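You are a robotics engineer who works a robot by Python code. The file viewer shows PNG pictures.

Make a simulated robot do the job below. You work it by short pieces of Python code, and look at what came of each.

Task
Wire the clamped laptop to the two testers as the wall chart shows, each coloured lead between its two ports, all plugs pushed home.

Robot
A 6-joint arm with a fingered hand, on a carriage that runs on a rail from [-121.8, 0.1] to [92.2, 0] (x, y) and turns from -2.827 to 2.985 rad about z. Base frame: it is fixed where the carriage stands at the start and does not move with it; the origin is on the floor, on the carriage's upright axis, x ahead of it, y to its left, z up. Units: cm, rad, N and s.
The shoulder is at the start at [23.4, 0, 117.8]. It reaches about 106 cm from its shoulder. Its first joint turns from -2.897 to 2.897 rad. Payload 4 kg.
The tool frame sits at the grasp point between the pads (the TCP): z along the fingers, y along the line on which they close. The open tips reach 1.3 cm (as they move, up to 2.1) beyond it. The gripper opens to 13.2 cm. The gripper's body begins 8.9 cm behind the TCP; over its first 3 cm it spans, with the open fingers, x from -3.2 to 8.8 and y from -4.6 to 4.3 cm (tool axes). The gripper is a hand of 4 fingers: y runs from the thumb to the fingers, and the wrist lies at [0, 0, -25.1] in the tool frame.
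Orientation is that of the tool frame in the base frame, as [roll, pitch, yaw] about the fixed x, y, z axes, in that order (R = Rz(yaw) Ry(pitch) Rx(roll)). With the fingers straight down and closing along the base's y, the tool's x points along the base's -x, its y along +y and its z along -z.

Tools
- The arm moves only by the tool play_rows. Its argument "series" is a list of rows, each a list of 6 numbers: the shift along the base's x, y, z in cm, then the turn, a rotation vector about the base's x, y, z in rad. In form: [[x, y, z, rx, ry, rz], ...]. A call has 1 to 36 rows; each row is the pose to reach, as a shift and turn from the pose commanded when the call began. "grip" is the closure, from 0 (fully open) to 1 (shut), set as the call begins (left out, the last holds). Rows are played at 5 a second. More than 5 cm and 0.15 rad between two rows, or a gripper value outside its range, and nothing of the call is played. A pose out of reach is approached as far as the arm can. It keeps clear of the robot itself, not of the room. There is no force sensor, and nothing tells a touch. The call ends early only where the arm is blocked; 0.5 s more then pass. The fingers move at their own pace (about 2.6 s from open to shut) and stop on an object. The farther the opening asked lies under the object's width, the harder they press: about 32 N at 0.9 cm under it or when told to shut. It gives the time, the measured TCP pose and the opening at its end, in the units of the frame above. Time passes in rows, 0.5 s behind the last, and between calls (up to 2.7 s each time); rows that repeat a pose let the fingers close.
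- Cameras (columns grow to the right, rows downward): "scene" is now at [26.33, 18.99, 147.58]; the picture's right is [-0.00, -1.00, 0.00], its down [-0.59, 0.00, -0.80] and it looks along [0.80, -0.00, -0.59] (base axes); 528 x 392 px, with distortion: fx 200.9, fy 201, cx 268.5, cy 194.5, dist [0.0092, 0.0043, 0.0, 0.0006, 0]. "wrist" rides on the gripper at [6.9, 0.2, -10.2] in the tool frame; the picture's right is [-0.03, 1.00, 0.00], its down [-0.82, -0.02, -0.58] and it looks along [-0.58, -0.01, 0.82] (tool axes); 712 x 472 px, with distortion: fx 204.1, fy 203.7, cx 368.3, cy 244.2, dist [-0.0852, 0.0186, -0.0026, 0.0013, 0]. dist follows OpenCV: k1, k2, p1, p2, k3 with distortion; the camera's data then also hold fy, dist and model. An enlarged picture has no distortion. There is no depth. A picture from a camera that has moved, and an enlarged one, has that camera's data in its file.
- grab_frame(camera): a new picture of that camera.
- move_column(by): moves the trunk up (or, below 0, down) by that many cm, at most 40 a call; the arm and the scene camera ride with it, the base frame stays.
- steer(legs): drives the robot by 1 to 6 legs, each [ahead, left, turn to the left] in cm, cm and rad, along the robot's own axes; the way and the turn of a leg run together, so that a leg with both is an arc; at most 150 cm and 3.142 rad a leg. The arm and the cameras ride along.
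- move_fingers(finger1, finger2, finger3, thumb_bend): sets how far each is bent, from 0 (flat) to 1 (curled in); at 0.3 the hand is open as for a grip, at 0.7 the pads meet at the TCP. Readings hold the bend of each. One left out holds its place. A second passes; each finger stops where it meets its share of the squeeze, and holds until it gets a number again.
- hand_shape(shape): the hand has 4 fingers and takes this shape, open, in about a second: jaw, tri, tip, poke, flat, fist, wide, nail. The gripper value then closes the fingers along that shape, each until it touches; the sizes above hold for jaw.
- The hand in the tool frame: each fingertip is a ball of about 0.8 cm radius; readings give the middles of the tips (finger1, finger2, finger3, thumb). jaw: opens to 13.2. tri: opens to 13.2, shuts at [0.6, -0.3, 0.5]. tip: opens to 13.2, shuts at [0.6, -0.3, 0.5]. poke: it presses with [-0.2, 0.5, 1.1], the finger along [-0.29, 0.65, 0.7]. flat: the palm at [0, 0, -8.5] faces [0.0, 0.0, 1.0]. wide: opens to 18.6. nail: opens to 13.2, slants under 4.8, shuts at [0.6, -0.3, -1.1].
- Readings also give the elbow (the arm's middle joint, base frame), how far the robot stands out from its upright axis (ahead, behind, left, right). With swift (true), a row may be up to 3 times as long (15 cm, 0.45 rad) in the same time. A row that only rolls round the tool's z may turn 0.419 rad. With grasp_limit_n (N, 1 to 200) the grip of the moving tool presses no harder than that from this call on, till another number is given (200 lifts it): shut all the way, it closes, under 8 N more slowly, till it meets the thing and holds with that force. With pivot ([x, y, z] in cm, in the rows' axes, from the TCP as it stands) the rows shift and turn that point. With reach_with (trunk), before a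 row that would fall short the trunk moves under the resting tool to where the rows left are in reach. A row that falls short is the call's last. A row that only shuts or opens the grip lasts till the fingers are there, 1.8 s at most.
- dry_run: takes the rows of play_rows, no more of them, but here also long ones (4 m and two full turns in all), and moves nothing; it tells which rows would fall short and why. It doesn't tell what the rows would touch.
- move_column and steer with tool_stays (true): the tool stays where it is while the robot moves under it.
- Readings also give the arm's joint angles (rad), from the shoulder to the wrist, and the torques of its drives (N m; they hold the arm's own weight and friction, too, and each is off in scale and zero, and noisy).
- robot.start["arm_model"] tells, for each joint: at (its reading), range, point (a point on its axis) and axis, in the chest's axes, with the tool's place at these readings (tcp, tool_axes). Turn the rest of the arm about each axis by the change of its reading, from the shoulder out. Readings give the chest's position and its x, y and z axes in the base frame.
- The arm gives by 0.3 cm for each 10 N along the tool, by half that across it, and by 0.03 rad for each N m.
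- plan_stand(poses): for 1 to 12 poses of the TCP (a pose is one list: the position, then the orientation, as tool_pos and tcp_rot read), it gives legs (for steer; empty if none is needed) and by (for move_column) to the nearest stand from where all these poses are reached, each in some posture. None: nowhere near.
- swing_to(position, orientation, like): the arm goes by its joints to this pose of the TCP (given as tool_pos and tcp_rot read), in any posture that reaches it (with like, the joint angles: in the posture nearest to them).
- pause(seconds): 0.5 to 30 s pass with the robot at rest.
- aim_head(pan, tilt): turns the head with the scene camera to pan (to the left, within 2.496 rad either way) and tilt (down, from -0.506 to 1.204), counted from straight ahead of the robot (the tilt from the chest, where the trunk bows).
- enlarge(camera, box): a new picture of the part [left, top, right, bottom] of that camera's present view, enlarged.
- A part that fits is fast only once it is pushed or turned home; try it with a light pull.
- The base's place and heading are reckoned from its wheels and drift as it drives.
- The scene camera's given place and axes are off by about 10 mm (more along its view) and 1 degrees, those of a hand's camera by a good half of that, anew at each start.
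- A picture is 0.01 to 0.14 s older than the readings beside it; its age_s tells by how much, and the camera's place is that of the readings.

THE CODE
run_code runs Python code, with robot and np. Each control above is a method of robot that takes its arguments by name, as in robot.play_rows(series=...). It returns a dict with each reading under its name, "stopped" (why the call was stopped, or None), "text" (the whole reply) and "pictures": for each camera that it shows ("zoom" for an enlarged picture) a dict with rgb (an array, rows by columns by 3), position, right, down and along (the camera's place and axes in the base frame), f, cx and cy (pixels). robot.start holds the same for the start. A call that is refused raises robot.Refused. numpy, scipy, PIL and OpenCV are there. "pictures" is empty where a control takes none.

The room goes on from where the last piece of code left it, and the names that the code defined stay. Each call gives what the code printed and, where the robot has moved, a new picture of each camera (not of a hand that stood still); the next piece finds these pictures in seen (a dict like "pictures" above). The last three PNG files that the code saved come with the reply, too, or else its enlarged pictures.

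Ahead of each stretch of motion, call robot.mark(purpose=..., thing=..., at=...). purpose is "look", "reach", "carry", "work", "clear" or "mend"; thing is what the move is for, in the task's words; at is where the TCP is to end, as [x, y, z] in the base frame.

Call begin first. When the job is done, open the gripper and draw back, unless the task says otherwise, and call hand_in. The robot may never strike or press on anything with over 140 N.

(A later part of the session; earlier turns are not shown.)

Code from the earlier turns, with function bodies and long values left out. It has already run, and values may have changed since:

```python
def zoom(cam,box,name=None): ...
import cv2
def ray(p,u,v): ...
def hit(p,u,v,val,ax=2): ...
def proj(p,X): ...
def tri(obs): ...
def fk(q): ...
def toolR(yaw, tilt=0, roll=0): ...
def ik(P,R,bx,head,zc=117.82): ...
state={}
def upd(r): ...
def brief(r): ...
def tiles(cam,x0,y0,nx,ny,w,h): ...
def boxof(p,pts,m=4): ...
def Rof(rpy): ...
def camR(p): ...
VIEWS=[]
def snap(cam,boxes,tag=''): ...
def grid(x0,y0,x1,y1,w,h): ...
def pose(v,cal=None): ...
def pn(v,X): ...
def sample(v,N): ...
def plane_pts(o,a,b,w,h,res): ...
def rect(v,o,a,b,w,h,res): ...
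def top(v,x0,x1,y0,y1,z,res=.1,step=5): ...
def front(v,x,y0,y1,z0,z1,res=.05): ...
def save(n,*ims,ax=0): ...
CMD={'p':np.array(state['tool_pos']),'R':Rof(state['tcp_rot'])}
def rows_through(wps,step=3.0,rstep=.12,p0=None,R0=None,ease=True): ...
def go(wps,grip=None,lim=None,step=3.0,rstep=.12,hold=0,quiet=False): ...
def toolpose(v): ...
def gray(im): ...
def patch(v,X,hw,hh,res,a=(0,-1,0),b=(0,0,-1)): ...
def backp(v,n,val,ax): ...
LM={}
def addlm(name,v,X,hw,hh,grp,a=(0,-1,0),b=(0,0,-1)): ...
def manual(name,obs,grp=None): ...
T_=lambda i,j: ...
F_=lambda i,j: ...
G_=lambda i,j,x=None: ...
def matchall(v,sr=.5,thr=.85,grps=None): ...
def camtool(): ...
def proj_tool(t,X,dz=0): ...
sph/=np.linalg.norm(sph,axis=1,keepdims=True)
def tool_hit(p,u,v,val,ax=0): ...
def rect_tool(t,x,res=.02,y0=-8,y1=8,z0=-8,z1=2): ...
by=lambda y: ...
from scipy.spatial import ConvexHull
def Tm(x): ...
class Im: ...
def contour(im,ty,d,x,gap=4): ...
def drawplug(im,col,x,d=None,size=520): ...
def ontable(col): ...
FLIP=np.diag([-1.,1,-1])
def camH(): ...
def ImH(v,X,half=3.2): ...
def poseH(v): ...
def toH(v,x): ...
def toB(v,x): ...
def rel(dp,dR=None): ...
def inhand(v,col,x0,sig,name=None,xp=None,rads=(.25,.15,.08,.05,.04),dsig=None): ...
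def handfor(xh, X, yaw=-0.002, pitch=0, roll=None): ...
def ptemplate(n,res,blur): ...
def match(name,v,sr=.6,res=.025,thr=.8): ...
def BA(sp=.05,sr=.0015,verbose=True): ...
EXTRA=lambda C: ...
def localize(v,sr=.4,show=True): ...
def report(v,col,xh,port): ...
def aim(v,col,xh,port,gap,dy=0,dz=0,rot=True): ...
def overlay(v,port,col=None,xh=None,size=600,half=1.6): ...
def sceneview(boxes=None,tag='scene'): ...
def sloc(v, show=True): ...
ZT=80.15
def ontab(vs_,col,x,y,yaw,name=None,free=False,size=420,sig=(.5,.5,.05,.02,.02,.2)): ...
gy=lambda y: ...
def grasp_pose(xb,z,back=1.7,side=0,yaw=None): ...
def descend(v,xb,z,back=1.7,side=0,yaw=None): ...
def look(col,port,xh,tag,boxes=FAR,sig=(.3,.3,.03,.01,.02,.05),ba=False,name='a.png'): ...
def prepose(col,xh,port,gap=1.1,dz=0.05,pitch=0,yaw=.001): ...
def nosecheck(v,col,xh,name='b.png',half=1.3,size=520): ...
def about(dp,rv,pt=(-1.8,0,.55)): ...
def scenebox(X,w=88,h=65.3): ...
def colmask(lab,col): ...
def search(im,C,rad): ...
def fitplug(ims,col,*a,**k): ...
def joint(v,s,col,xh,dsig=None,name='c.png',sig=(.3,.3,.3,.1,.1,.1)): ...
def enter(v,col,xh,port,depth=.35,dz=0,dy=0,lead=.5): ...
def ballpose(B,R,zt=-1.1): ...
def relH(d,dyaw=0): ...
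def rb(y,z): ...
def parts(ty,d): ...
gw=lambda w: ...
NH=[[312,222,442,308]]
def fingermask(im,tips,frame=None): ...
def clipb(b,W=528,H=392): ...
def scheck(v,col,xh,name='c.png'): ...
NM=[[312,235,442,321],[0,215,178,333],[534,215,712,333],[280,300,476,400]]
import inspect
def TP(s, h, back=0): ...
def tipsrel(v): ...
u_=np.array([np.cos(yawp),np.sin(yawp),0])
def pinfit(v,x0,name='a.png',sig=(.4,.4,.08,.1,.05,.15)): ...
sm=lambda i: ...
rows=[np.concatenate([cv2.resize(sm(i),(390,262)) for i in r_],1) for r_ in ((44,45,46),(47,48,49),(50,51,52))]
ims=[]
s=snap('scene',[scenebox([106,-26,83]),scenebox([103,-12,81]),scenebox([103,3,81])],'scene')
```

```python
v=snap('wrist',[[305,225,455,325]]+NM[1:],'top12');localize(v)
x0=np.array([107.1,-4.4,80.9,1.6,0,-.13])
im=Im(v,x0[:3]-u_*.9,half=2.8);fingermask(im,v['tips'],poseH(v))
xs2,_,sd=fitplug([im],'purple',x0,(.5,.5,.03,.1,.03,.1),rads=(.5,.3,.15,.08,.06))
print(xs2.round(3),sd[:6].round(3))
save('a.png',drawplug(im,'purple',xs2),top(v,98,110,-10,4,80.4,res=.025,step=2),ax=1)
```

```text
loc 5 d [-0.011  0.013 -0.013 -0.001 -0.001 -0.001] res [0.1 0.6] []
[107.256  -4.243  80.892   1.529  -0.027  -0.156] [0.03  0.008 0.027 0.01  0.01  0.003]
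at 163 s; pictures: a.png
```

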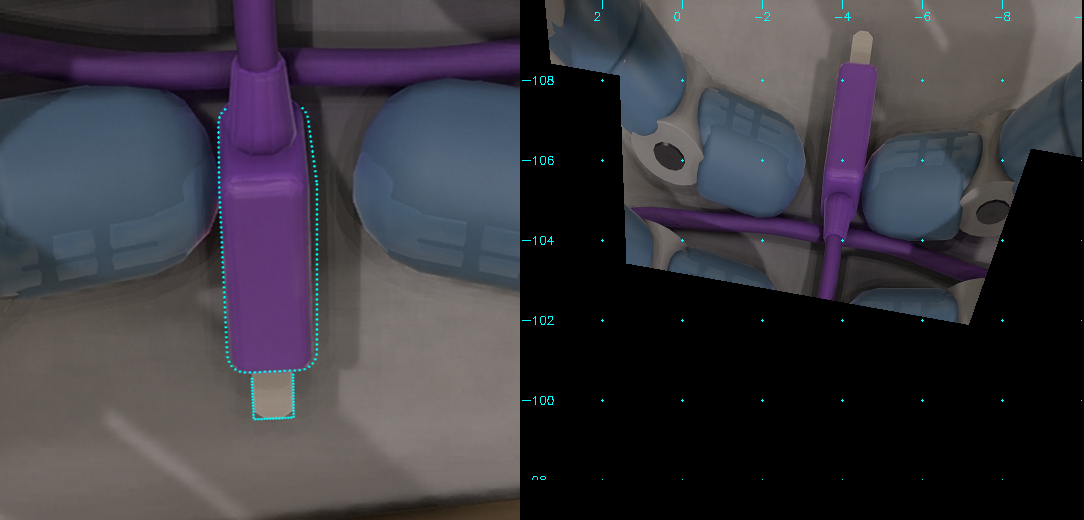

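```python
xs=xs2.copy();yawp=-.156;u_=np.array([np.cos(yawp),np.sin(yawp),0]);l_=np.array([-u_[1],u_[0],0])
c_=xs[:3]-1.62*u_;c_[2]=ZT
off=np.array([.1,0,0]);Rt=toolR(yawp,-.08)
p_now=CMD['p']+CMD['R']@np.array([-1.8,0,-1.1]);print((p_now-c_)@u_,(p_now-c_)@l_,p_now[2]-ZT)
s0=(p_now-c_)@l_
robot.mark(purpose='mend',thing='purple lead, laptop plug',at=TP(1.2,.7)[0].tolist())
r=go([TP(s0,2.3,.15)+(.8,),TP(s0-.4,2.9)+(.7,),TP(-1.35,2.9)+(.7,),TP(-1.42,2.45)+(.45,),TP(-1.42,1.98)+(.3,)])
print(r['fingertips'],r['joint torques'])
v=snap('wrist',[[305,205,455,305]]+NM[1:],'top13');localize(v);tipsrel(v)
save('a.png',v['tiles'][0]['rgb'])
```

```text
-0.3507759469068202 0.17488788570450292 0.9000000000000057
t 165.6 n 10 stop None pos [103.68, -5.02, 81.3] err [0.   0.08 0.12] [ 0.0032 -0.0025 -0.0039] w 1.35 bend [0.72, 0.72, 0.71, 0.56] chest [56.77, 0.15, 95.94]
[[1.83, 1.34, -1.09], [-1.82, 1.39, -1.21], [-1.81, -1.54, -1.08], [1.75, -1.45, -1.15]] [-0.04, -17.72, 0.11, -4.99, -0.13, -0.04, -0.11]
loc 9 d [-0.051  0.022 -0.057 -0.001 -0.001  0.   ] res [0.3 0.8] ['TYPEC', 'POWER']
hand-cmd [0.13 0.   0.19]
-3.39 -0.04 2.45
0.26 -0.01 2.29
0.22 -2.94 2.15
-3.32 -2.83 2.48
at 166 s; pictures: scene, wrist, a.png
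```

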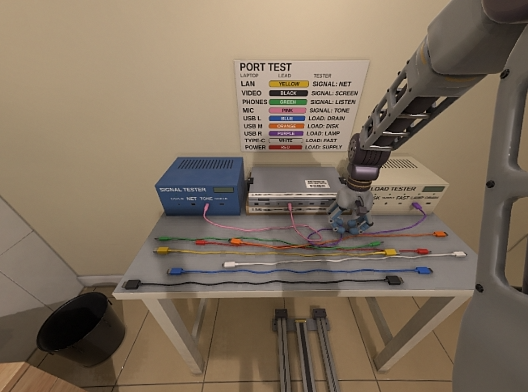

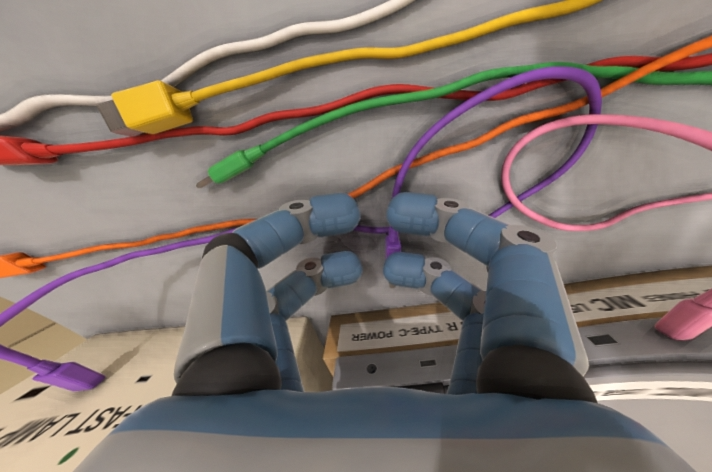

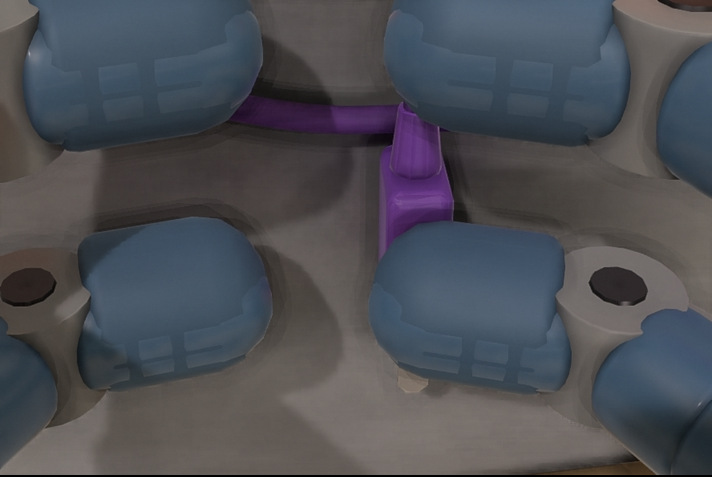

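```python
r=go([TP(-1.38,1.88)+(.2,),TP(-.72,1.98)+(.3,),TP(.12,1.78)+(.3,),TP(.6,1.25)+(.25,)])
print(r['fingertips'],r['joint torques'])
def pin2(v,x0,name='b.png',sig=(.4,.4,.08,.15,.05,.15)):
    im=Im(v,x0[:3]-u_*.9,half=2.6);p,R=poseH(v);im.ex=[]
    for c in v['tips']:
        c=FLIP@np.array(c);sg=np.sign(c[1])
        P=np.r_[c+sph[:600]*[1.1,.85,.9],c+np.array([0,2*sg,.6])+sph[:600]*[1.1,.85,.9]]@R.T+p
        u=im.pr(P);im.ex.append(u[ConvexHull(u).vertices].astype(np.float32))
    x,_,sd=fitplug([im],'purple',x0,sig,rads=(.4,.3,.2,.12,.08,.06))
    t,Q=Tm(x);print('base',x.round(3),'sd',sd[:6].round(3))
    for k in (1,2):
        b=p+R@(FLIP@np.array(v['tips'][k]));print('tip',k,'in plug frame',(Q.T@(b-t)).round(2))
    save(name,drawplug(im,'purple',x));return x
v=snap('wrist',[[305,205,455,305]]+NM[1:],'top14');localize(v);tipsrel(v)
xf=pin2(v,np.r_[xs[:2]+l_[:2]*.9,80.62,0,0,yawp])
save('a.png',v['tiles'][0]['rgb'])
```

```text
t 168.3 n 10 stop None pos [104.05, -2.99, 80.47] err [0.06 0.12 0.02] [ 0.0026 -0.0004 -0.0058] w 1.34 bend [0.72, 0.71, 0.71, 0.56] chest [56.78, 0.15, 95.94]
[[1.83, 1.34, -1.09], [-1.77, 1.48, -1.16], [-1.81, -1.54, -1.08], [1.75, -1.45, -1.15]] [-0.52, -18.91, -0.06, -5.4, 0.01, -0.05, -0.12]
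loc 10 d [-0.053  0.01  -0.017 -0.001 -0.     0.001] res [0.3 1.4] ['TYPEC', 'POWER']
hand-cmd [0.07 0.   0.03]
-3.45 1.97 1.57
0.15 2.09 1.35
0.17 -0.93 1.26
-3.38 -0.82 1.61
base [107.091  -3.602  80.602  -0.207   0.003  -0.164] sd [0.056 0.014 0.07  0.029 0.014 0.004]
tip 1 in plug frame [-1.22  1.26  1.18]
tip 2 in plug frame [-1.18 -1.68  0.47]
at 168 s; pictures: scene, wrist, b.png, a.png
```

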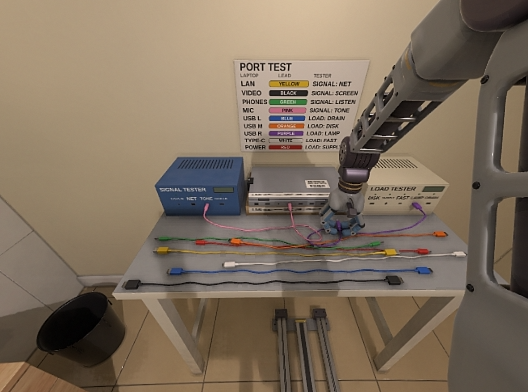

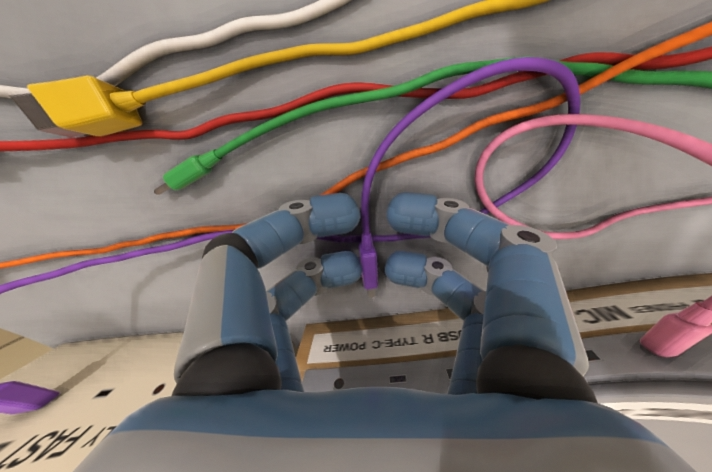

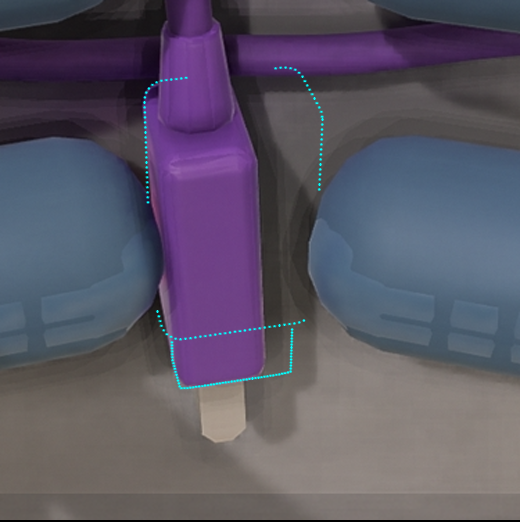

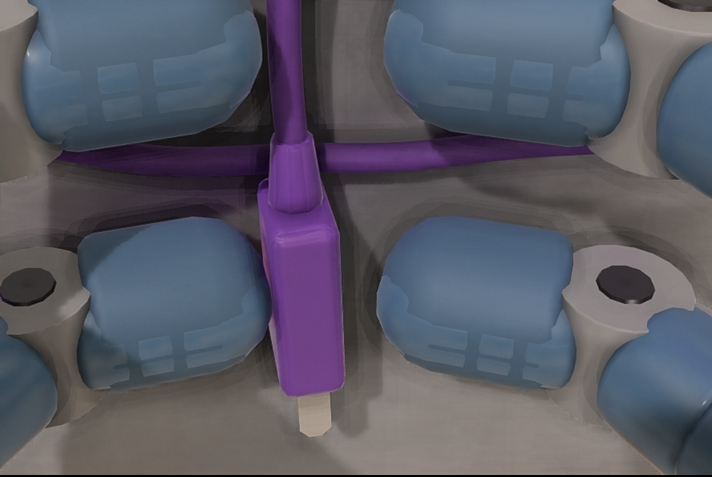

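```python
vw=snap('wrist',grid(0,40,712,472,178,118) if False else [[0,215,178,333],[0,320,178,438],[150,180,328,298],[300,150,478,268],[340,40,518,158],[460,40,638,158],[440,140,618,258],[280,300,476,400],[534,215,712,333]],'cable');localize(vw)
vs=snap('scene',[scenebox([106,-26,83]),scenebox([103,-12,81]),scenebox([103,3,81]),scenebox([108,20,84]),scenebox([108,40,84])],'scene');sloc(vs,show=True)
save('a.png',VIEWS[56]['tiles'][0]['rgb'],VIEWS[58]['tiles'][0]['rgb'],ax=1)
save('b.png',vw['tiles'][0]['rgb'],vw['tiles'][1]['rgb'],ax=1)
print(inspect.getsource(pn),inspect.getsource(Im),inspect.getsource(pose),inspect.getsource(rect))
```

```text
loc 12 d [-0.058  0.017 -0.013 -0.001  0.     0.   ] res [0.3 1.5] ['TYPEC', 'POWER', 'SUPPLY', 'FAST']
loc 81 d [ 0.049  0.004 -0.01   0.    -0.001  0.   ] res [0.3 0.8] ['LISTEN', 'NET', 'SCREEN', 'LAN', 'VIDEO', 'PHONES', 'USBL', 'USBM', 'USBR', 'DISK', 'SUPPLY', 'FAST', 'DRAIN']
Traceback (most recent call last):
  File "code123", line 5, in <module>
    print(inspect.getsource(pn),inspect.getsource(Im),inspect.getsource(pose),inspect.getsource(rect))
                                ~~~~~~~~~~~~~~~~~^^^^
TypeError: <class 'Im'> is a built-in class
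at 168 s; pictures: a.png, b.png
```

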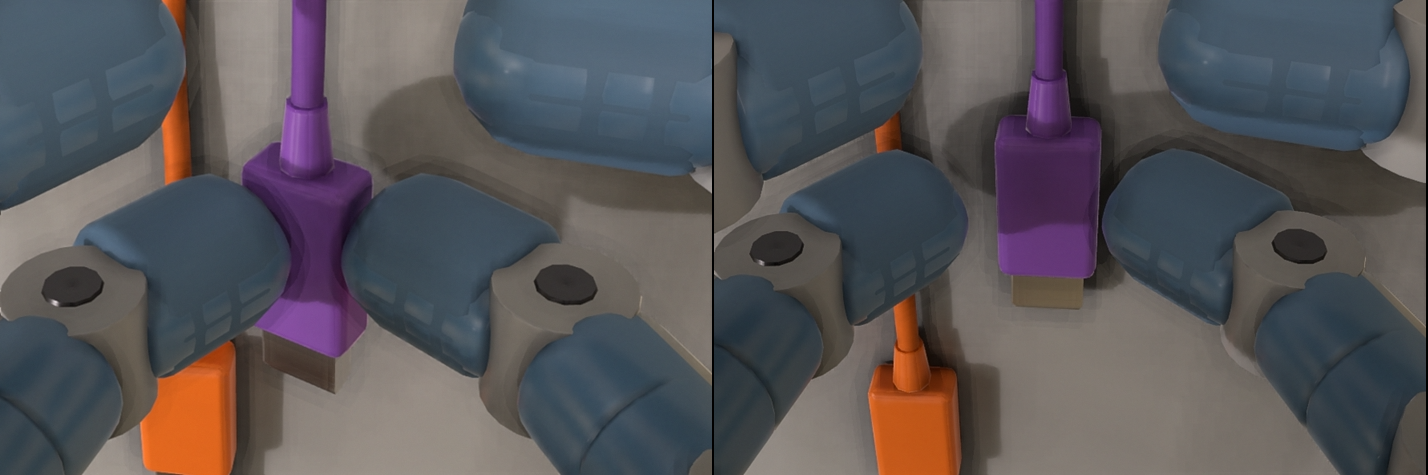

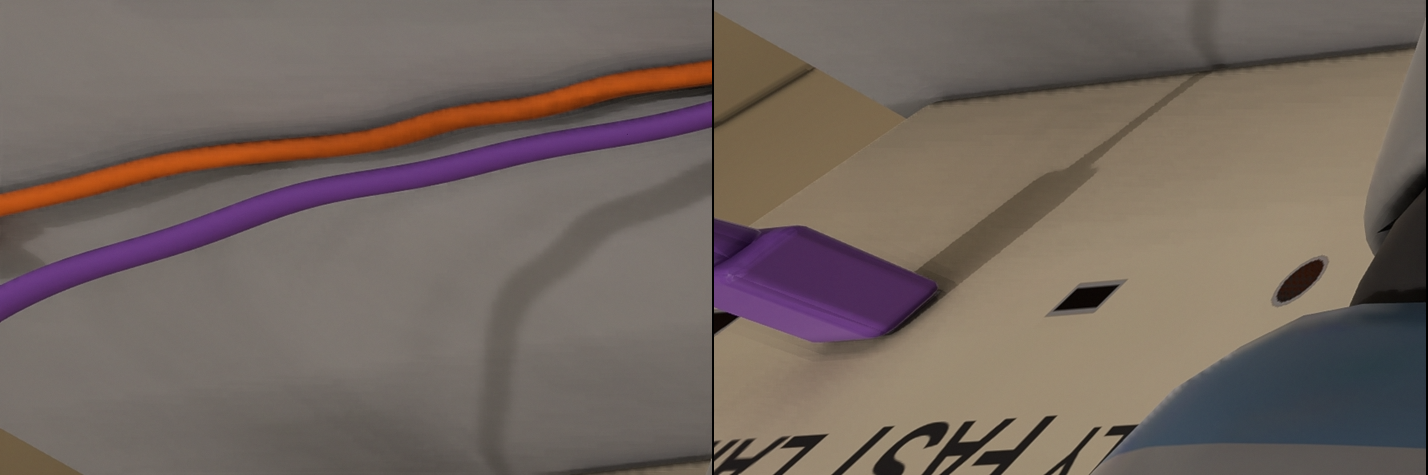

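```python
from scipy.ndimage import maximum_filter
from scipy.interpolate import splprep,splev
HUE={'purple':(128,152),'pink':(160,179),'orange':(5,16),'green':(55,85),'yellow':(19,32),'blue':(103,118),'red':(0,4)}
def cmask(rgb,col):
    h=cv2.cvtColor(cv2.GaussianBlur(rgb,(0,0),1),cv2.COLOR_RGB2HSV).astype(int);H,S,V=h[...,0],h[...,1],h[...,2]
    if col=='white': return (S<55)&(V>165)
    if col=='black': return (V<50)
    a,b=HUE[col];m=(H>=a)&(H<=b)
    if col=='red': m=((H<=4)|(H>=176))&(S>165)
    if col=='pink': return m&(S>60)&(S<160)&(V>70)
    return m&(S>(170 if col in('orange','blue','yellow') else 90))&(V>35)
def cordrays(v,col,stride=7):
    p,R=pose(v);out=[]
    for t in v['tiles']:
        m=cmask(t['rgb'],col).astype(np.uint8);m=cv2.morphologyEx(m,cv2.MORPH_OPEN,np.ones((3,3),np.uint8))
        d=cv2.distanceTransform(m,cv2.DIST_L2,5);d=cv2.GaussianBlur(d,(0,0),1.2)
        ys,xs_=np.where((d>=maximum_filter(d,5)-.55)&(d>1.5));h,w=m.shape
        k=(xs_>12)&(xs_<w-12)&(ys>12)&(ys<h-12);ys,xs_=ys[k],xs_[k]
        seenc={}
        for y,x in zip(ys,xs_): seenc.setdefault((y//stride,x//stride),[]).append((x,y))
        if not seenc: continue
        U=np.array([np.mean(q,0) for q in seenc.values()])
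        D=np.c_[(U[:,0]-t['cx'])/t['f'],(U[:,1]-t['cy'])/t['f'],np.ones(len(U))]@camR(t).T@v['R']@R.T
        out.append(D/np.linalg.norm(D,axis=1,keepdims=True))
    return p,np.concatenate(out)
def resamp(P,h=1.0,n=None):
    P=np.array(P,float);tck,_=splprep(P.T,s=0,k=min(3,len(P)-1));Q=np.array(splev(np.linspace(0,1,600),tck)).T
    s=np.r_[0,np.cumsum(np.linalg.norm(np.diff(Q,axis=0),axis=1))];n=n or int(round(s[-1]/h))+1
    return np.array([np.interp(np.linspace(0,s[-1],n),s,Q[:,k]) for k in range(3)]).T
def fitcord(views,col,P0,t0=None,t1=None,gates=(2.,1.2,.7,.4,.3),ws=2.5):
    P=resamp(P0,1.0);rays=[cordrays(v,col) for v in views];n=len(P);A,B=P[0].copy(),P[-1].copy()
    for g in gates:
        for rep in range(2):
            F=np.linspace(0,n-1,(n-1)*6+1);i0=np.minimum(F.astype(int),n-2);w=F-i0;Q=P[i0]*(1-w[:,None])+P[i0+1]*w[:,None];T=P[i0+1]-P[i0]
            rows=[];rhs=[]
            for p,D in rays:
                E=Q-p;al=D@E.T;d2=(E**2).sum(1)[None]-al**2;j=d2.argmin(1);dd=np.sqrt(np.maximum(d2[np.arange(len(D)),j],0))
                ok=(dd<g)&(j>1)&(j<len(Q)-2);cnt=np.bincount(i0[j[ok]],minlength=n)
                for Dk,jk,dk in zip(D[ok],j[ok],dd[ok]):
                    nn=np.cross(Dk,T[jk]);nn/=np.linalg.norm(nn)+1e-9;r_=np.zeros((n,3));wt=4/np.sqrt(cnt[i0[jk]])/np.sqrt(1+(dk/(.4*g))**2)
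                    r_[i0[jk]]=nn*(1-w[jk]);r_[i0[jk]+1]=nn*w[jk];rows.append(r_.ravel()*wt);rhs.append(nn@p*wt)
            I=np.eye(n);D2=np.diff(I,2,axis=0);D3=np.diff(I,3,axis=0);h=np.linalg.norm(P[1]-P[0])
            M=[np.array(rows),np.kron(D3,np.eye(3))*ws,np.kron(D2,np.eye(3))*ws*.2,np.kron(I[[0,-1]],np.eye(3))*20,np.eye(3*n)*.25]
            b=[np.array(rhs),np.zeros(3*(n-3)),np.zeros(3*(n-2)),np.r_[A,B]*20,P.ravel()*.25]
            if t0 is not None: M.append(np.kron(I[1]-I[0],np.eye(3))*2);b.append(np.array(t0)*h*2)
            if t1 is not None: M.append(np.kron(I[-1]-I[-2],np.eye(3))*2);b.append(np.array(t1)*h*2)
            P=np.linalg.lstsq(np.concatenate(M),np.concatenate(b),rcond=None)[0].reshape(n,3);P[:,2]=np.maximum(P[:,2],ZT+.15);P=resamp(P,n=n)
    return P
def phase(P,t0=None,t1=None,cum=False):
    T=np.diff(P,axis=0)
    if t0 is not None: T=np.r_[[t0],T]
    if t1 is not None: T=np.r_[T,[t1]]
    T=T/np.linalg.norm(T,axis=1,keepdims=True);z=np.array([0,0,1.]);u=z-T[0]*T[0,2];u/=np.linalg.norm(u);out=[0]
    for a,b in zip(T[:-1],T[1:]):
        u=u-(u@b)/(1+a@b)*(a+b);up=z-b*b[2];up/=np.linalg.norm(up)+1e-9;out.append(np.degrees(np.arctan2(np.cross(up,u)@b,up@u)))
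    return np.array(out) if cum else out[-1]
def drawcurve(v,k,P,col=(0,255,255)):
    t=v['tiles'][k];p,R=pose(v);Y=(P-p)@R@v['R'].T@camR(t);o=t['rgb'].copy()
    for y in Y:
        if y[2]>1: cv2.circle(o,(int(y[0]/y[2]*t['f']+t['cx']),int(y[1]/y[2]*t['f']+t['cy'])),2,col,-1)
    return o
Pl=LM['LAMP']['X']
P0=[Pl+[-3.6,0,0],[105,-28.3,84.4],[104,-25.5,82.8],[103.5,-20,81.2],[103,-12,80.4],[104.2,-4,80.35],[104.3,1,80.35],[102.5,5,80.35],[99.5,4.8,80.7],[98.3,1,80.8],[100,-2.3,80.8],[103.6,-3.1,80.9]]
PP=fitcord([vw,vs,VIEWS[69],VIEWS[79]][:2],'purple',P0,t0=[-1,0,0],t1=[1,0,0])
print('len',np.linalg.norm(np.diff(PP,axis=0),axis=1).sum());ph=phase(PP,[-1,0,0],[1,0,0],True)
for k in range(0,len(PP),2): print(k,PP[k].round(1),round(ph[k]),end=' | ')
print(ph[-1])
save('a.png',drawcurve(vs,0,PP),drawcurve(vs,2,PP),ax=1);save('b.png',drawcurve(vw,0,PP),drawcurve(vw,5,PP),ax=1)
```

```text
len 57.74457509387832
0 [107.7 -29.2  85.2] 0 | 2 [105.6 -28.9  85.3] 0 | 4 [104.  -27.5  85. ] -3 | 6 [103.  -25.7  84.3] -6 | 8 [102.4 -23.8  83.5] -10 | 10 [102.2 -21.7  82.8] -14 | 12 [102.1 -19.6  82.2] -15 | 14 [102.2 -17.5  81.7] -16 | 16 [102.2 -15.3  81.3] -15 | 18 [102.2 -13.2  81. ] -15 | 20 [102.3 -11.   80.7] -16 | 22 [102.8  -8.9  80.6] -17 | 24 [103.4  -6.8  80.6] -17 | 26 [103.9  -4.7  80.6] -17 | 28 [104.2  -2.6  80.7] -17 | 30 [104.4  -0.4  80.9] -17 | 32 [104.1   1.8  80.8] -17 | 34 [103.3   3.8  80.6] -16 | 36 [102.2   5.7  80.6] -16 | 38 [100.5   7.   80.7] -18 | 40 [98.5  6.5 81.1] -25 | 42 [97.3  4.8 81.5] -32 | 44 [97.1  2.7 81.5] -34 | 46 [97.7  0.6 81.3] -33 | 48 [98.8 -1.3 81. ] -31 | 50 [100.4  -2.7  81. ] -30 | 52 [102.5  -3.3  80.9] -30 | -29.681679534078796
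at 168 s; pictures: a.png, b.png
```

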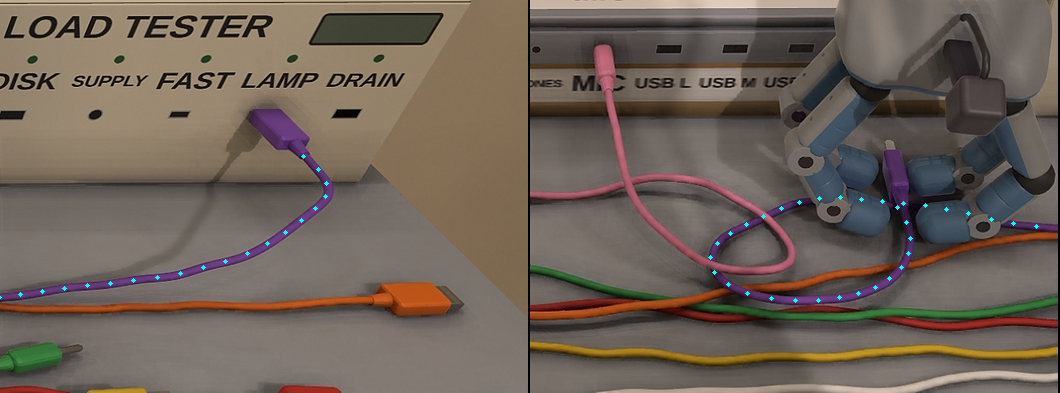

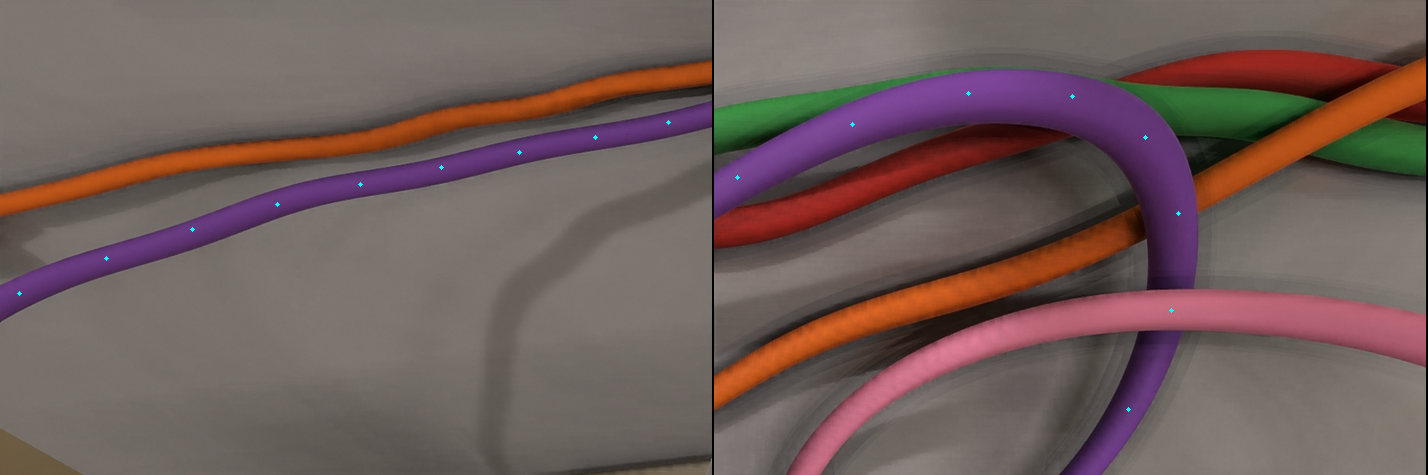

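```python
v0=VIEWS[0]
a=top(v0,84,110,10,56,80.35,res=.045,step=5);b=top(v0,84,110,-36,10,80.35,res=.045,step=5)
save('a.png',a);save('b.png',b)
```

```text
at 168 s; pictures: a.png, b.png
```

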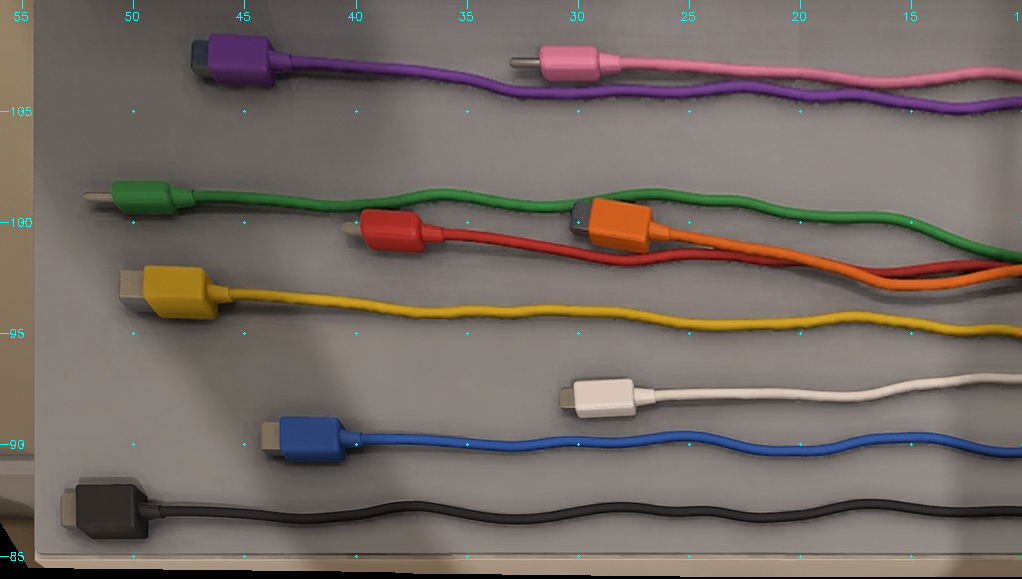

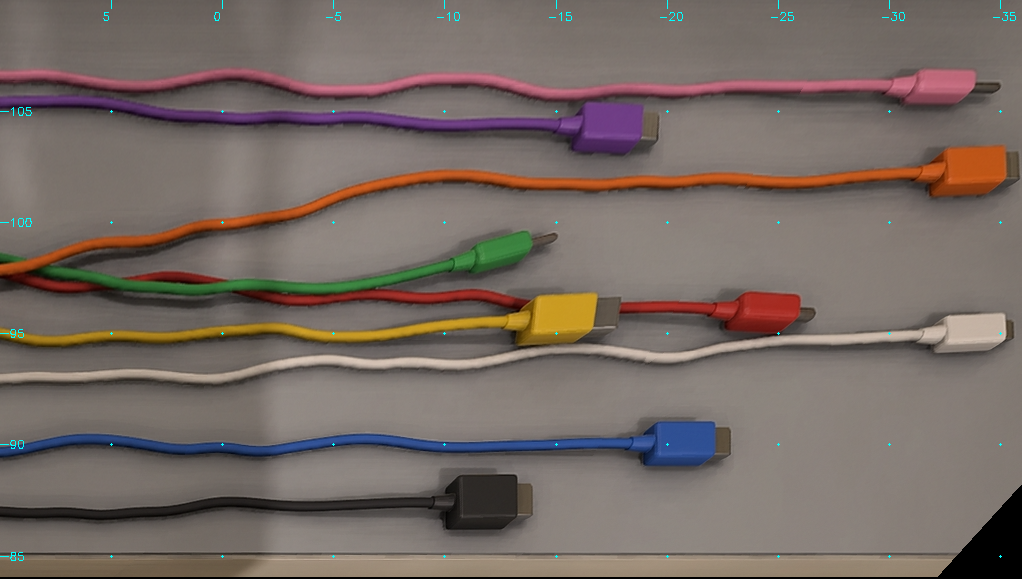

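```python
am=robot.start['arm_model']
print([ (j['range']) for j in (am['joints'] if 'joints' in am else am)] if not isinstance(am,str) else am)
print(state['joint angles'])
vs2=sceneview();sloc(vs2)
save('a.png',top(vs2,84,113,-38,54,80.35,res=.08,step=5))
save('b.png',top(vs2,108,140,-16,32,87.1,res=.06,step=5))
```

```text
Traceback (most recent call last):
  File "code127", line 2, in <module>
    print([ (j['range']) for j in (am['joints'] if 'joints' in am else am)] if not isinstance(am,str) else am)
             ~^^^^^^^^^
TypeError: string indices must be integers, not 'str'
at 168 s; pictures: none, as the robot has not moved
```

```python
print(am)
print(state['joint angles'])
vs2=sceneview();sloc(vs2)
save('a.png',top(vs2,84,113,-38,54,80.35,res=.08,step=5))
save('b.png',top(vs2,108,140,-16,32,87.1,res=.06,step=5))
```

```text
{'at': [0.67335, 0.63844, 0.0, 1.49767, -0.00017, 1.00531, -2.24414], 'range': [[-2.86234, 2.86234], [-1.46608, 2.05949], [0.0, 0.0], [0.03491, 2.56563], [-2.86234, 2.86234], [-2.00713, 2.00713], [-3.00197, 3.00197]], 'point': [[0.0, 0.0, -16.25], [0.0, 0.0, 0.0], [5.93, -4.73, 10.21], [22.27, -17.76, 31.66], [31.89, -25.44, 28.6], [48.77, -38.9, 14.9], [48.77, -38.9, 7.9]], 'axis': [[0.0, 0.0, -1.0], [0.6236, 0.7818, 0.0], [0.0, 0.0, 0.0], [0.6236, 0.7818, 0.0], [0.6601, -0.5265, -0.5358], [0.6235, 0.7818, -0.0001], [0.0, -0.0001, -1.0]], 'slides': [False, False, False, False, False, False, False], 'tcp': [48.77, -38.9, -10.24], 'tool_axes': [[-1.0, -0.0001, 0.0], [-0.0001, 1.0, -0.0001], [0.0, -0.0001, -1.0]]}
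[0.077, 0.464, 0.0, 1.997, 0.016, 0.763, -1.494]
loc 88 d [ 0.02  -0.013 -0.002 -0.    -0.    -0.   ] res [0.2 0.6] ['LISTEN', 'NET', 'SCREEN', 'LAN', 'VIDEO', 'PHONES', 'USBL', 'USBM', 'USBR', 'DISK', 'SUPPLY', 'FAST', 'DRAIN']
at 168 s; pictures: a.png, b.png
```

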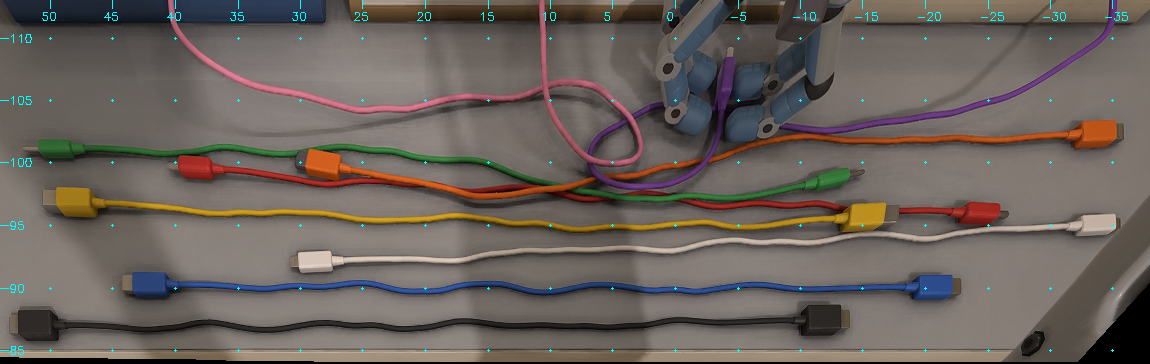

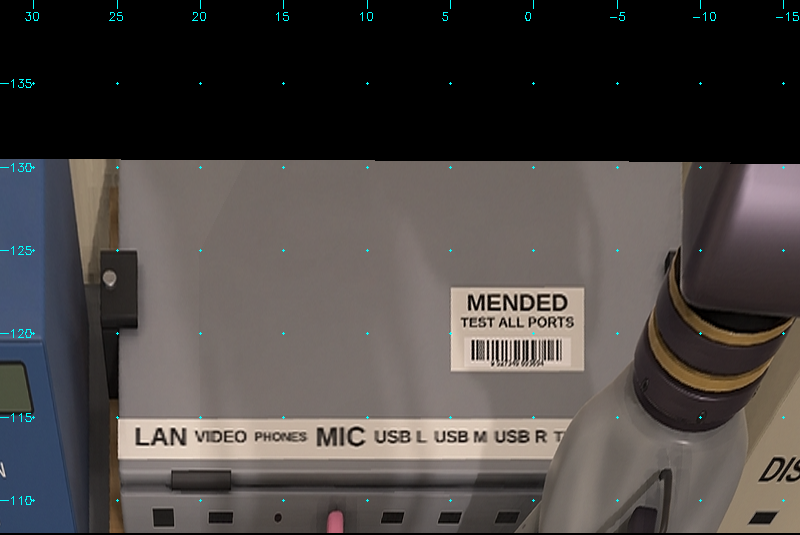

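```python
robot.mark(purpose='mend',thing='purple lead, laptop plug',at=[118.4,11.5,87.2])
r=go([TP(.42,.78,.3)+(.5,)])
r=go([TP(.42,.78,.3)],grip=1.0,lim=9,hold=2)
r=go([TP(.42,1.6,.35)+(.8,),TP(.42,3.2,.5)+(.8,)])
print(r['fingertips'])
v=snap('wrist',NH,'purple edge grip');save('a.png',v['tiles'][0]['rgb'])
```

```text
t 169.2 n 2 stop None pos [103.66, -3.21, 79.9] err [-0.01  0.03 -0.08] [ 0.0026 -0.0004 -0.0058] w 1.34 bend [0.72, 0.71, 0.71, 0.56] chest [56.78, 0.15, 95.94]
t 170.6 n 3 stop None pos [103.65, -3.2, 79.9] err [-0.02  0.04 -0.08] [ 0.0026 -0.0004 -0.0058] w 0.09 bend [0.75, 0.74, 0.74, 0.84] chest [56.78, 0.15, 95.94]
t 172.0 n 5 stop None pos [103.39, -3.23, 82.36] err [-0.08 -0.02 -0.04] [ 0.0026 -0.0004 -0.0058] w 0.01 bend [0.75, 0.74, 0.74, 0.84] chest [56.77, 0.15, 95.94]
[[1.83, 0.79, -0.99], [-1.81, 0.97, -1.2], [-1.8, -1.03, -1.12], [1.72, -0.62, -1.03]]
at 172 s; pictures: scene, wrist, a.png
```

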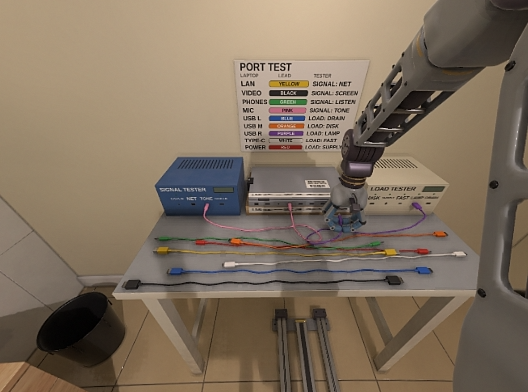

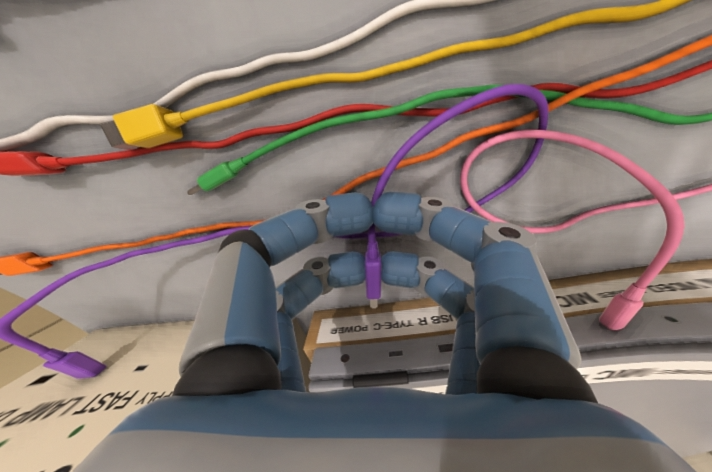

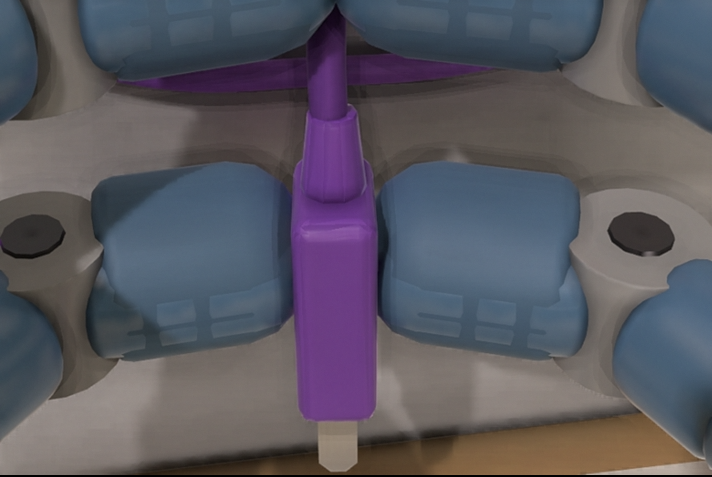

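```python
from scipy.interpolate import PchipInterpolator,CubicSpline
def Bnow(): return CMD['p']+CMD['R']@np.array([-1.8,0,-1.1])
def curve(W,step=3.2,rstep=.14,ease=(1,1)):
    # W: rows of [Bx,By,Bz,yaw,tilt,roll]; returns evenly timed waypoints along a smooth curve
    W=np.array([list(w)+[0]*(6-len(w)) for w in W],float)
    c=np.r_[0,np.cumsum(np.maximum(np.linalg.norm(np.diff(W[:,:3],axis=0),axis=1)/step,np.linalg.norm(np.diff(W[:,3:],axis=0),axis=1)/rstep))]
    f=PchipInterpolator(c,W);t=np.linspace(0,c[-1],800);Q=f(t)
    Ps=np.array([ballpose(q[:3],toolR(q[3],q[4],q[5]))[0] for q in Q])
    d=np.maximum(np.linalg.norm(np.diff(Ps,axis=0),axis=1)/step,np.linalg.norm(np.diff(Q[:,3:],axis=0),axis=1)/rstep);s=np.r_[0,np.cumsum(d)]
    # ease in and out over about two rows
    sm_=(s[1:]+s[:-1])/2;vv=np.ones_like(sm_)
    if ease[0]: vv=np.minimum(vv,np.sqrt(np.maximum(sm_,.02)/1.0))
    if ease[1]: vv=np.minimum(vv,np.sqrt(np.maximum(s[-1]-sm_,.02)/1.3))
    tt=np.r_[0,np.cumsum(d/vv)];n=int(np.ceil(tt[-1]));Qs=f(np.interp(np.linspace(0,tt[-1],n+1)[1:],tt,t))
    return [ballpose(q[:3],toolR(q[3],q[4],q[5]))+(4.9,) for q in Qs]
def goc(W,step=3.2,rstep=.14,ease=(1,1),**k):
    return go(curve(W,step,rstep,ease),rstep=.149,**k)
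b=Bnow();print(b)
W=[[*b,yawp,-.08],[103.5,-5.5,87.5,-.75,-.08],[101,-6.5,92.5,-1.6,-.08],[102,-4,96,-2.5,-.08]]
r=goc(W);print(r['joint angles'],r['fingertips'])
s=zoom('scene',scenebox([104,-8,87],150,111));save('a.png',s['rgb'])
```

```text
[105.32691223  -3.49903586  83.35      ]
t 176.2 n 19 stop None pos [103.51, -2.95, 95.1] err [ 0.   -0.08  0.05] [-0.0009  0.0006  0.0024] w 0.01 bend [0.75, 0.74, 0.74, 0.84] chest [56.78, 0.15, 95.94]
[0.096, 0.178, 0.0, 1.963, 0.065, 0.944, 0.799] [[1.83, 0.79, -0.99], [-1.81, 0.97, -1.2], [-1.8, -1.03, -1.12], [1.72, -0.62, -1.03]]
at 176 s; pictures: scene, wrist, a.png
```

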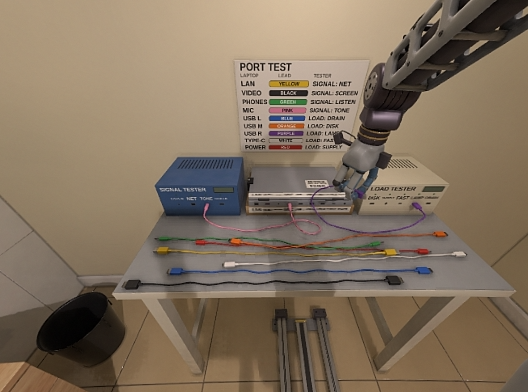

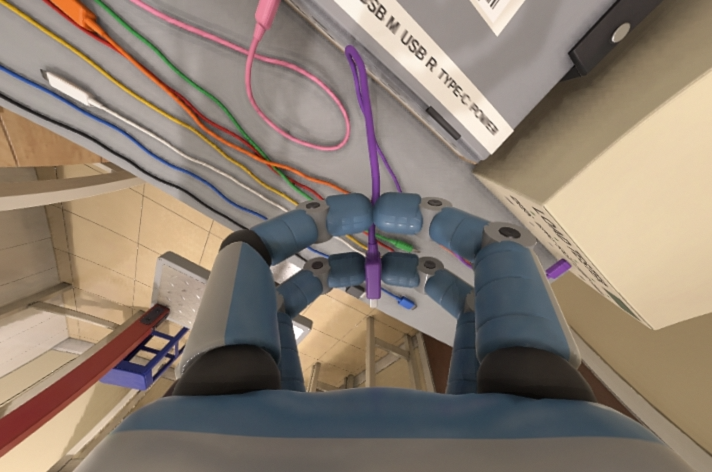

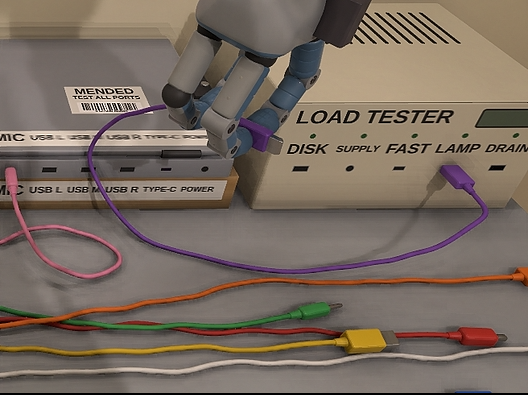

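```python
W=[[*Bnow(),-2.5,-.08],[104,2.5,97.5,-3.1,-.08],[109,9,96,-3.7,-.08],[114,12.5,92.8,-4.1,-.08],[116.8,13,90,-4.2,-.08]]
r=goc(W);print(r['joint angles'],r['fingertips'])
s=zoom('scene',scenebox([108,-6,86],170,126));save('a.png',s['rgb'])
```

```text
t 179.7 n 15 stop None pos [117.59, 11.47, 88.83] err [-0.13  0.11 -0.22] [-0.0055 -0.0024 -0.0026] w 0.0 bend [0.75, 0.74, 0.74, 0.84] chest [56.78, 0.15, 95.94]
[-0.213, 0.581, 0.0, 1.513, -0.094, 1.025, 2.896] [[1.83, 0.79, -0.99], [-1.81, 0.97, -1.2], [-1.8, -1.03, -1.12], [1.72, -0.62, -1.03]]
at 180 s; pictures: scene, wrist, a.png
```

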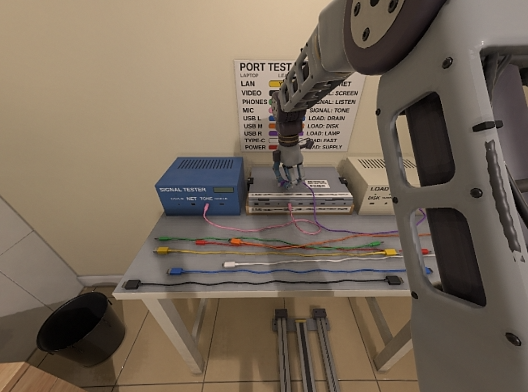

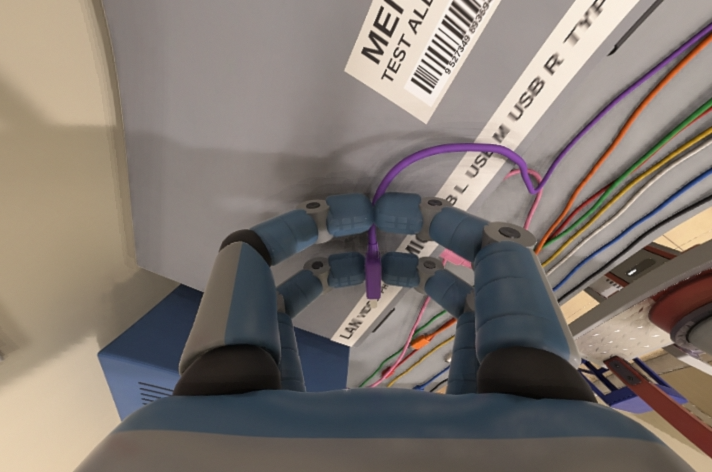

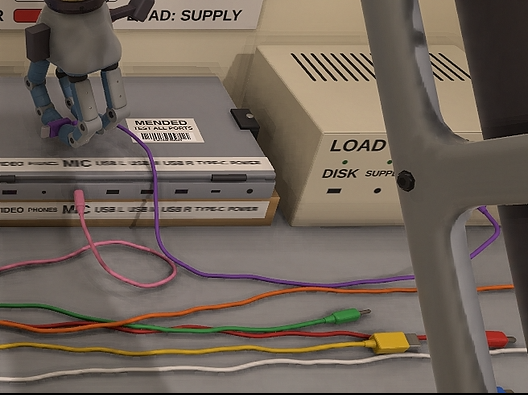

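```python
vw=snap('wrist',[[312,222,442,308],[360,110,538,228],[490,100,668,218],[534,0,712,118],[330,0,508,118],[300,250,478,368]],'lid')
vw['d']=np.zeros(6)
vs=snap('scene',[scenebox([112,6,86]),scenebox([104,-8,81]),scenebox([112,26,86]),scenebox([112,42,86])],'scene');sloc(vs)
p,R=poseH(vw);boot=p+R@np.array([.15,0,1.1]);print(boot)
P0=list(PP[:17:2])+[[103,-5,80.4],[104.5,0,80.6],[106.5,3,82.5],[109,4.5,86],[113,5,88.3],[116.8,7,89.3],[118.4,9.6,89.9],boot]
t1=R[:,0]
PP2=fitcord([vw,vs],'purple',P0,t0=[-1,0,0],t1=t1)
print('len',np.linalg.norm(np.diff(PP2,axis=0),axis=1).sum());ph=phase(PP2,[-1,0,0],t1,True)
for k in range(0,len(PP2),2): print(k,PP2[k].round(1),round(ph[k]),end=' | ')
print(ph[-1])
save('a.png',drawcurve(vs,0,PP2),drawcurve(vw,1,PP2),ax=1)
# lid height: compare the sticker in both cameras at several heights
best=[]
for z in np.arange(86.6,87.7,.05):
    A=gray(top(vw,117.5,121,0,5.5,z,res=.03,step=0));B=gray(top(vs,117.5,121,0,5.5,z,res=.03,step=0))
    A=cv2.GaussianBlur(A.astype(np.float32),(0,0),2);B=cv2.GaussianBlur(B.astype(np.float32),(0,0),2)
    best.append((np.corrcoef(A.ravel(),B.ravel())[0,1].round(3),round(z,2)))
print(sorted(best)[-4:])
save('b.png',top(vw,111,123,-2,10,87.1,res=.03,step=2),top(vs,111,123,-2,10,87.1,res=.03,step=2),ax=1)
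```

```text
loc 70 d [ 0.012  0.012 -0.013  0.    -0.     0.   ] res [0.4 1. ] ['LISTEN', 'NET', 'SCREEN', 'LAN', 'VIDEO', 'PHONES', 'USBL', 'USBM', 'USBR', 'TYPEC', 'POWER', 'DISK', 'SUPPLY']
[117.41002345  11.6426715   90.11841164]
len 58.70261663806803
0 [107.7 -29.2  85.2] 0 | 2 [105.7 -28.9  85.1] -1 | 4 [104.  -27.7  84.7] -5 | 6 [102.9 -26.1  84.2] -9 | 8 [102.1 -24.3  83.5] -13 | 10 [101.8 -22.4  82.9] -17 | 12 [101.8 -20.4  82.4] -19 | 14 [101.9 -18.4  81.8] -20 | 16 [102.1 -16.4  81.3] -20 | 18 [102.3 -14.4  80.9] -20 | 20 [102.4 -12.4  80.5] -20 | 22 [102.7 -10.4  80.3] -20 | 24 [103.1  -8.3  80.3] -20 | 26 [103.5  -6.3  80.3] -20 | 28 [103.8  -4.3  80.3] -20 | 30 [104.   -2.2  80.3] -20 | 32 [104.1  -0.2  80.5] -20 | 34 [104.5   1.7  81.3] -17 | 36 [105.5   3.2  82.2] -7 | 38 [106.8   3.9  83.6] 12 | 40 [107.9   4.1  85.4] 25 | 42 [109.3   4.1  86.9] 29 | 44 [111.1   4.   87.8] 31 | 46 [113.1   3.9  88.2] 29 | 48 [115.1   4.5  88.6] 26 | 50 [116.8   5.5  88.8] 24 | 52 [118.2   7.   89.3] 21 | 54 [118.6   8.9  89.8] 12 | 56 [118.   10.8  90.1] 6 | 5.344924268375414
[(np.float64(0.255), np.float64(87.15)), (np.float64(0.318), np.float64(87.0)), (np.float64(0.338), np.float64(87.1)), (np.float64(0.362), np.float64(87.05))]
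at 180 s; pictures: a.png, b.png
```

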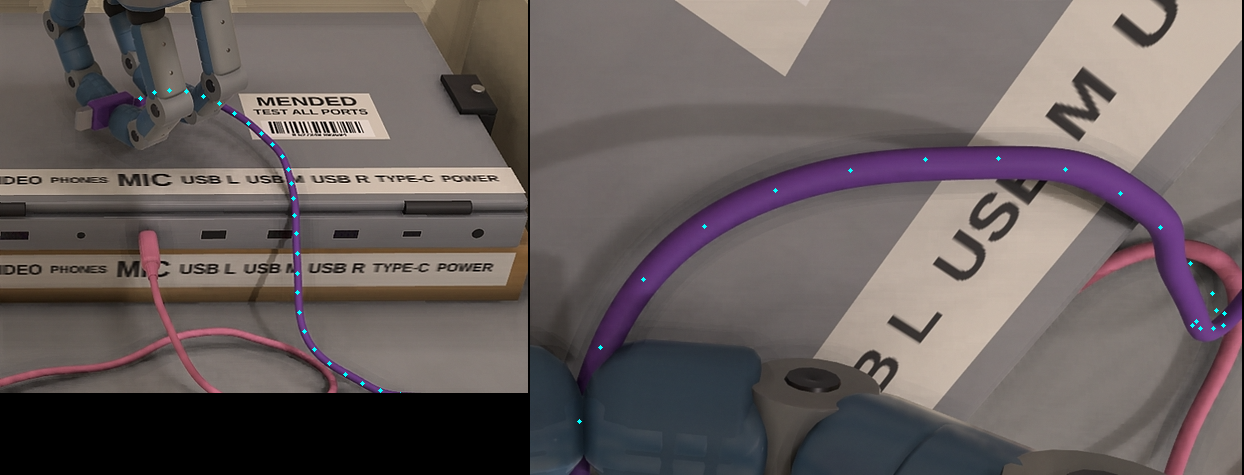

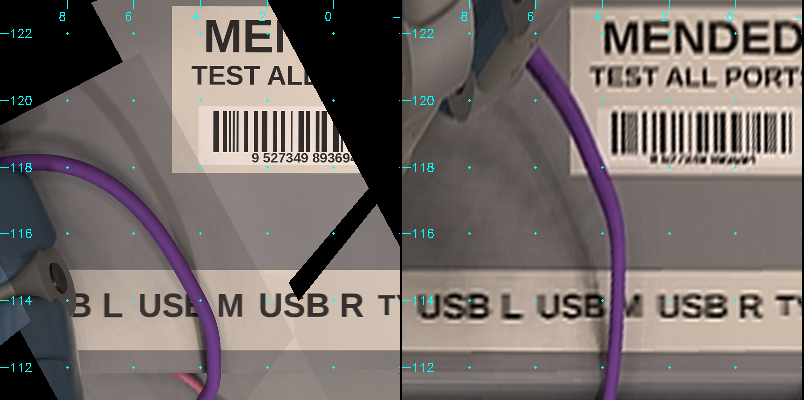

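```python
W=[[*Bnow(),-4.2,-.08],[117.6,16.6,89.3,-4.2,-.08],[117.9,17.8,88.15,-4.2,-.08]]
r=goc(W,step=1.6);print(r['joint angles'],r['fingertips'],r['joint torques'])
r=go([rel([0,0,0])],grip=gw(2.5),hold=1)
v=snap('wrist',[[305,215,455,315],[360,110,538,228]],'purple on lid');v['d']=np.zeros(6)
s=zoom('scene',scenebox([115,12,87]));save('a.png',v['tiles'][0]['rgb'],s['rgb'],ax=1)
```

```text
t 181.3 n 6 stop None pos [118.89, 16.16, 87.07] err [ 0.07  0.   -0.13] [-0.0027 -0.0033  0.0015] w 0.0 bend [0.75, 0.74, 0.74, 0.84] chest [56.78, 0.15, 95.94]
[-0.283, 0.653, 0.0, 1.436, -0.096, 1.035, 2.964] [[1.83, 0.79, -0.99], [-1.81, 0.97, -1.2], [-1.8, -1.03, -1.12], [1.72, -0.62, -1.03]] [-0.5, -25.75, 0.09, -7.46, -0.07, -0.28, -0.14]
t 182.6 n 2 stop None pos [118.89, 16.15, 87.11] err [ 0.07 -0.01 -0.09] [-0.0027 -0.0033  0.0015] w 2.5 bend [0.68, 0.68, 0.67, 0.52] chest [56.78, 0.15, 95.94]
at 183 s; pictures: scene, wrist, a.png
```

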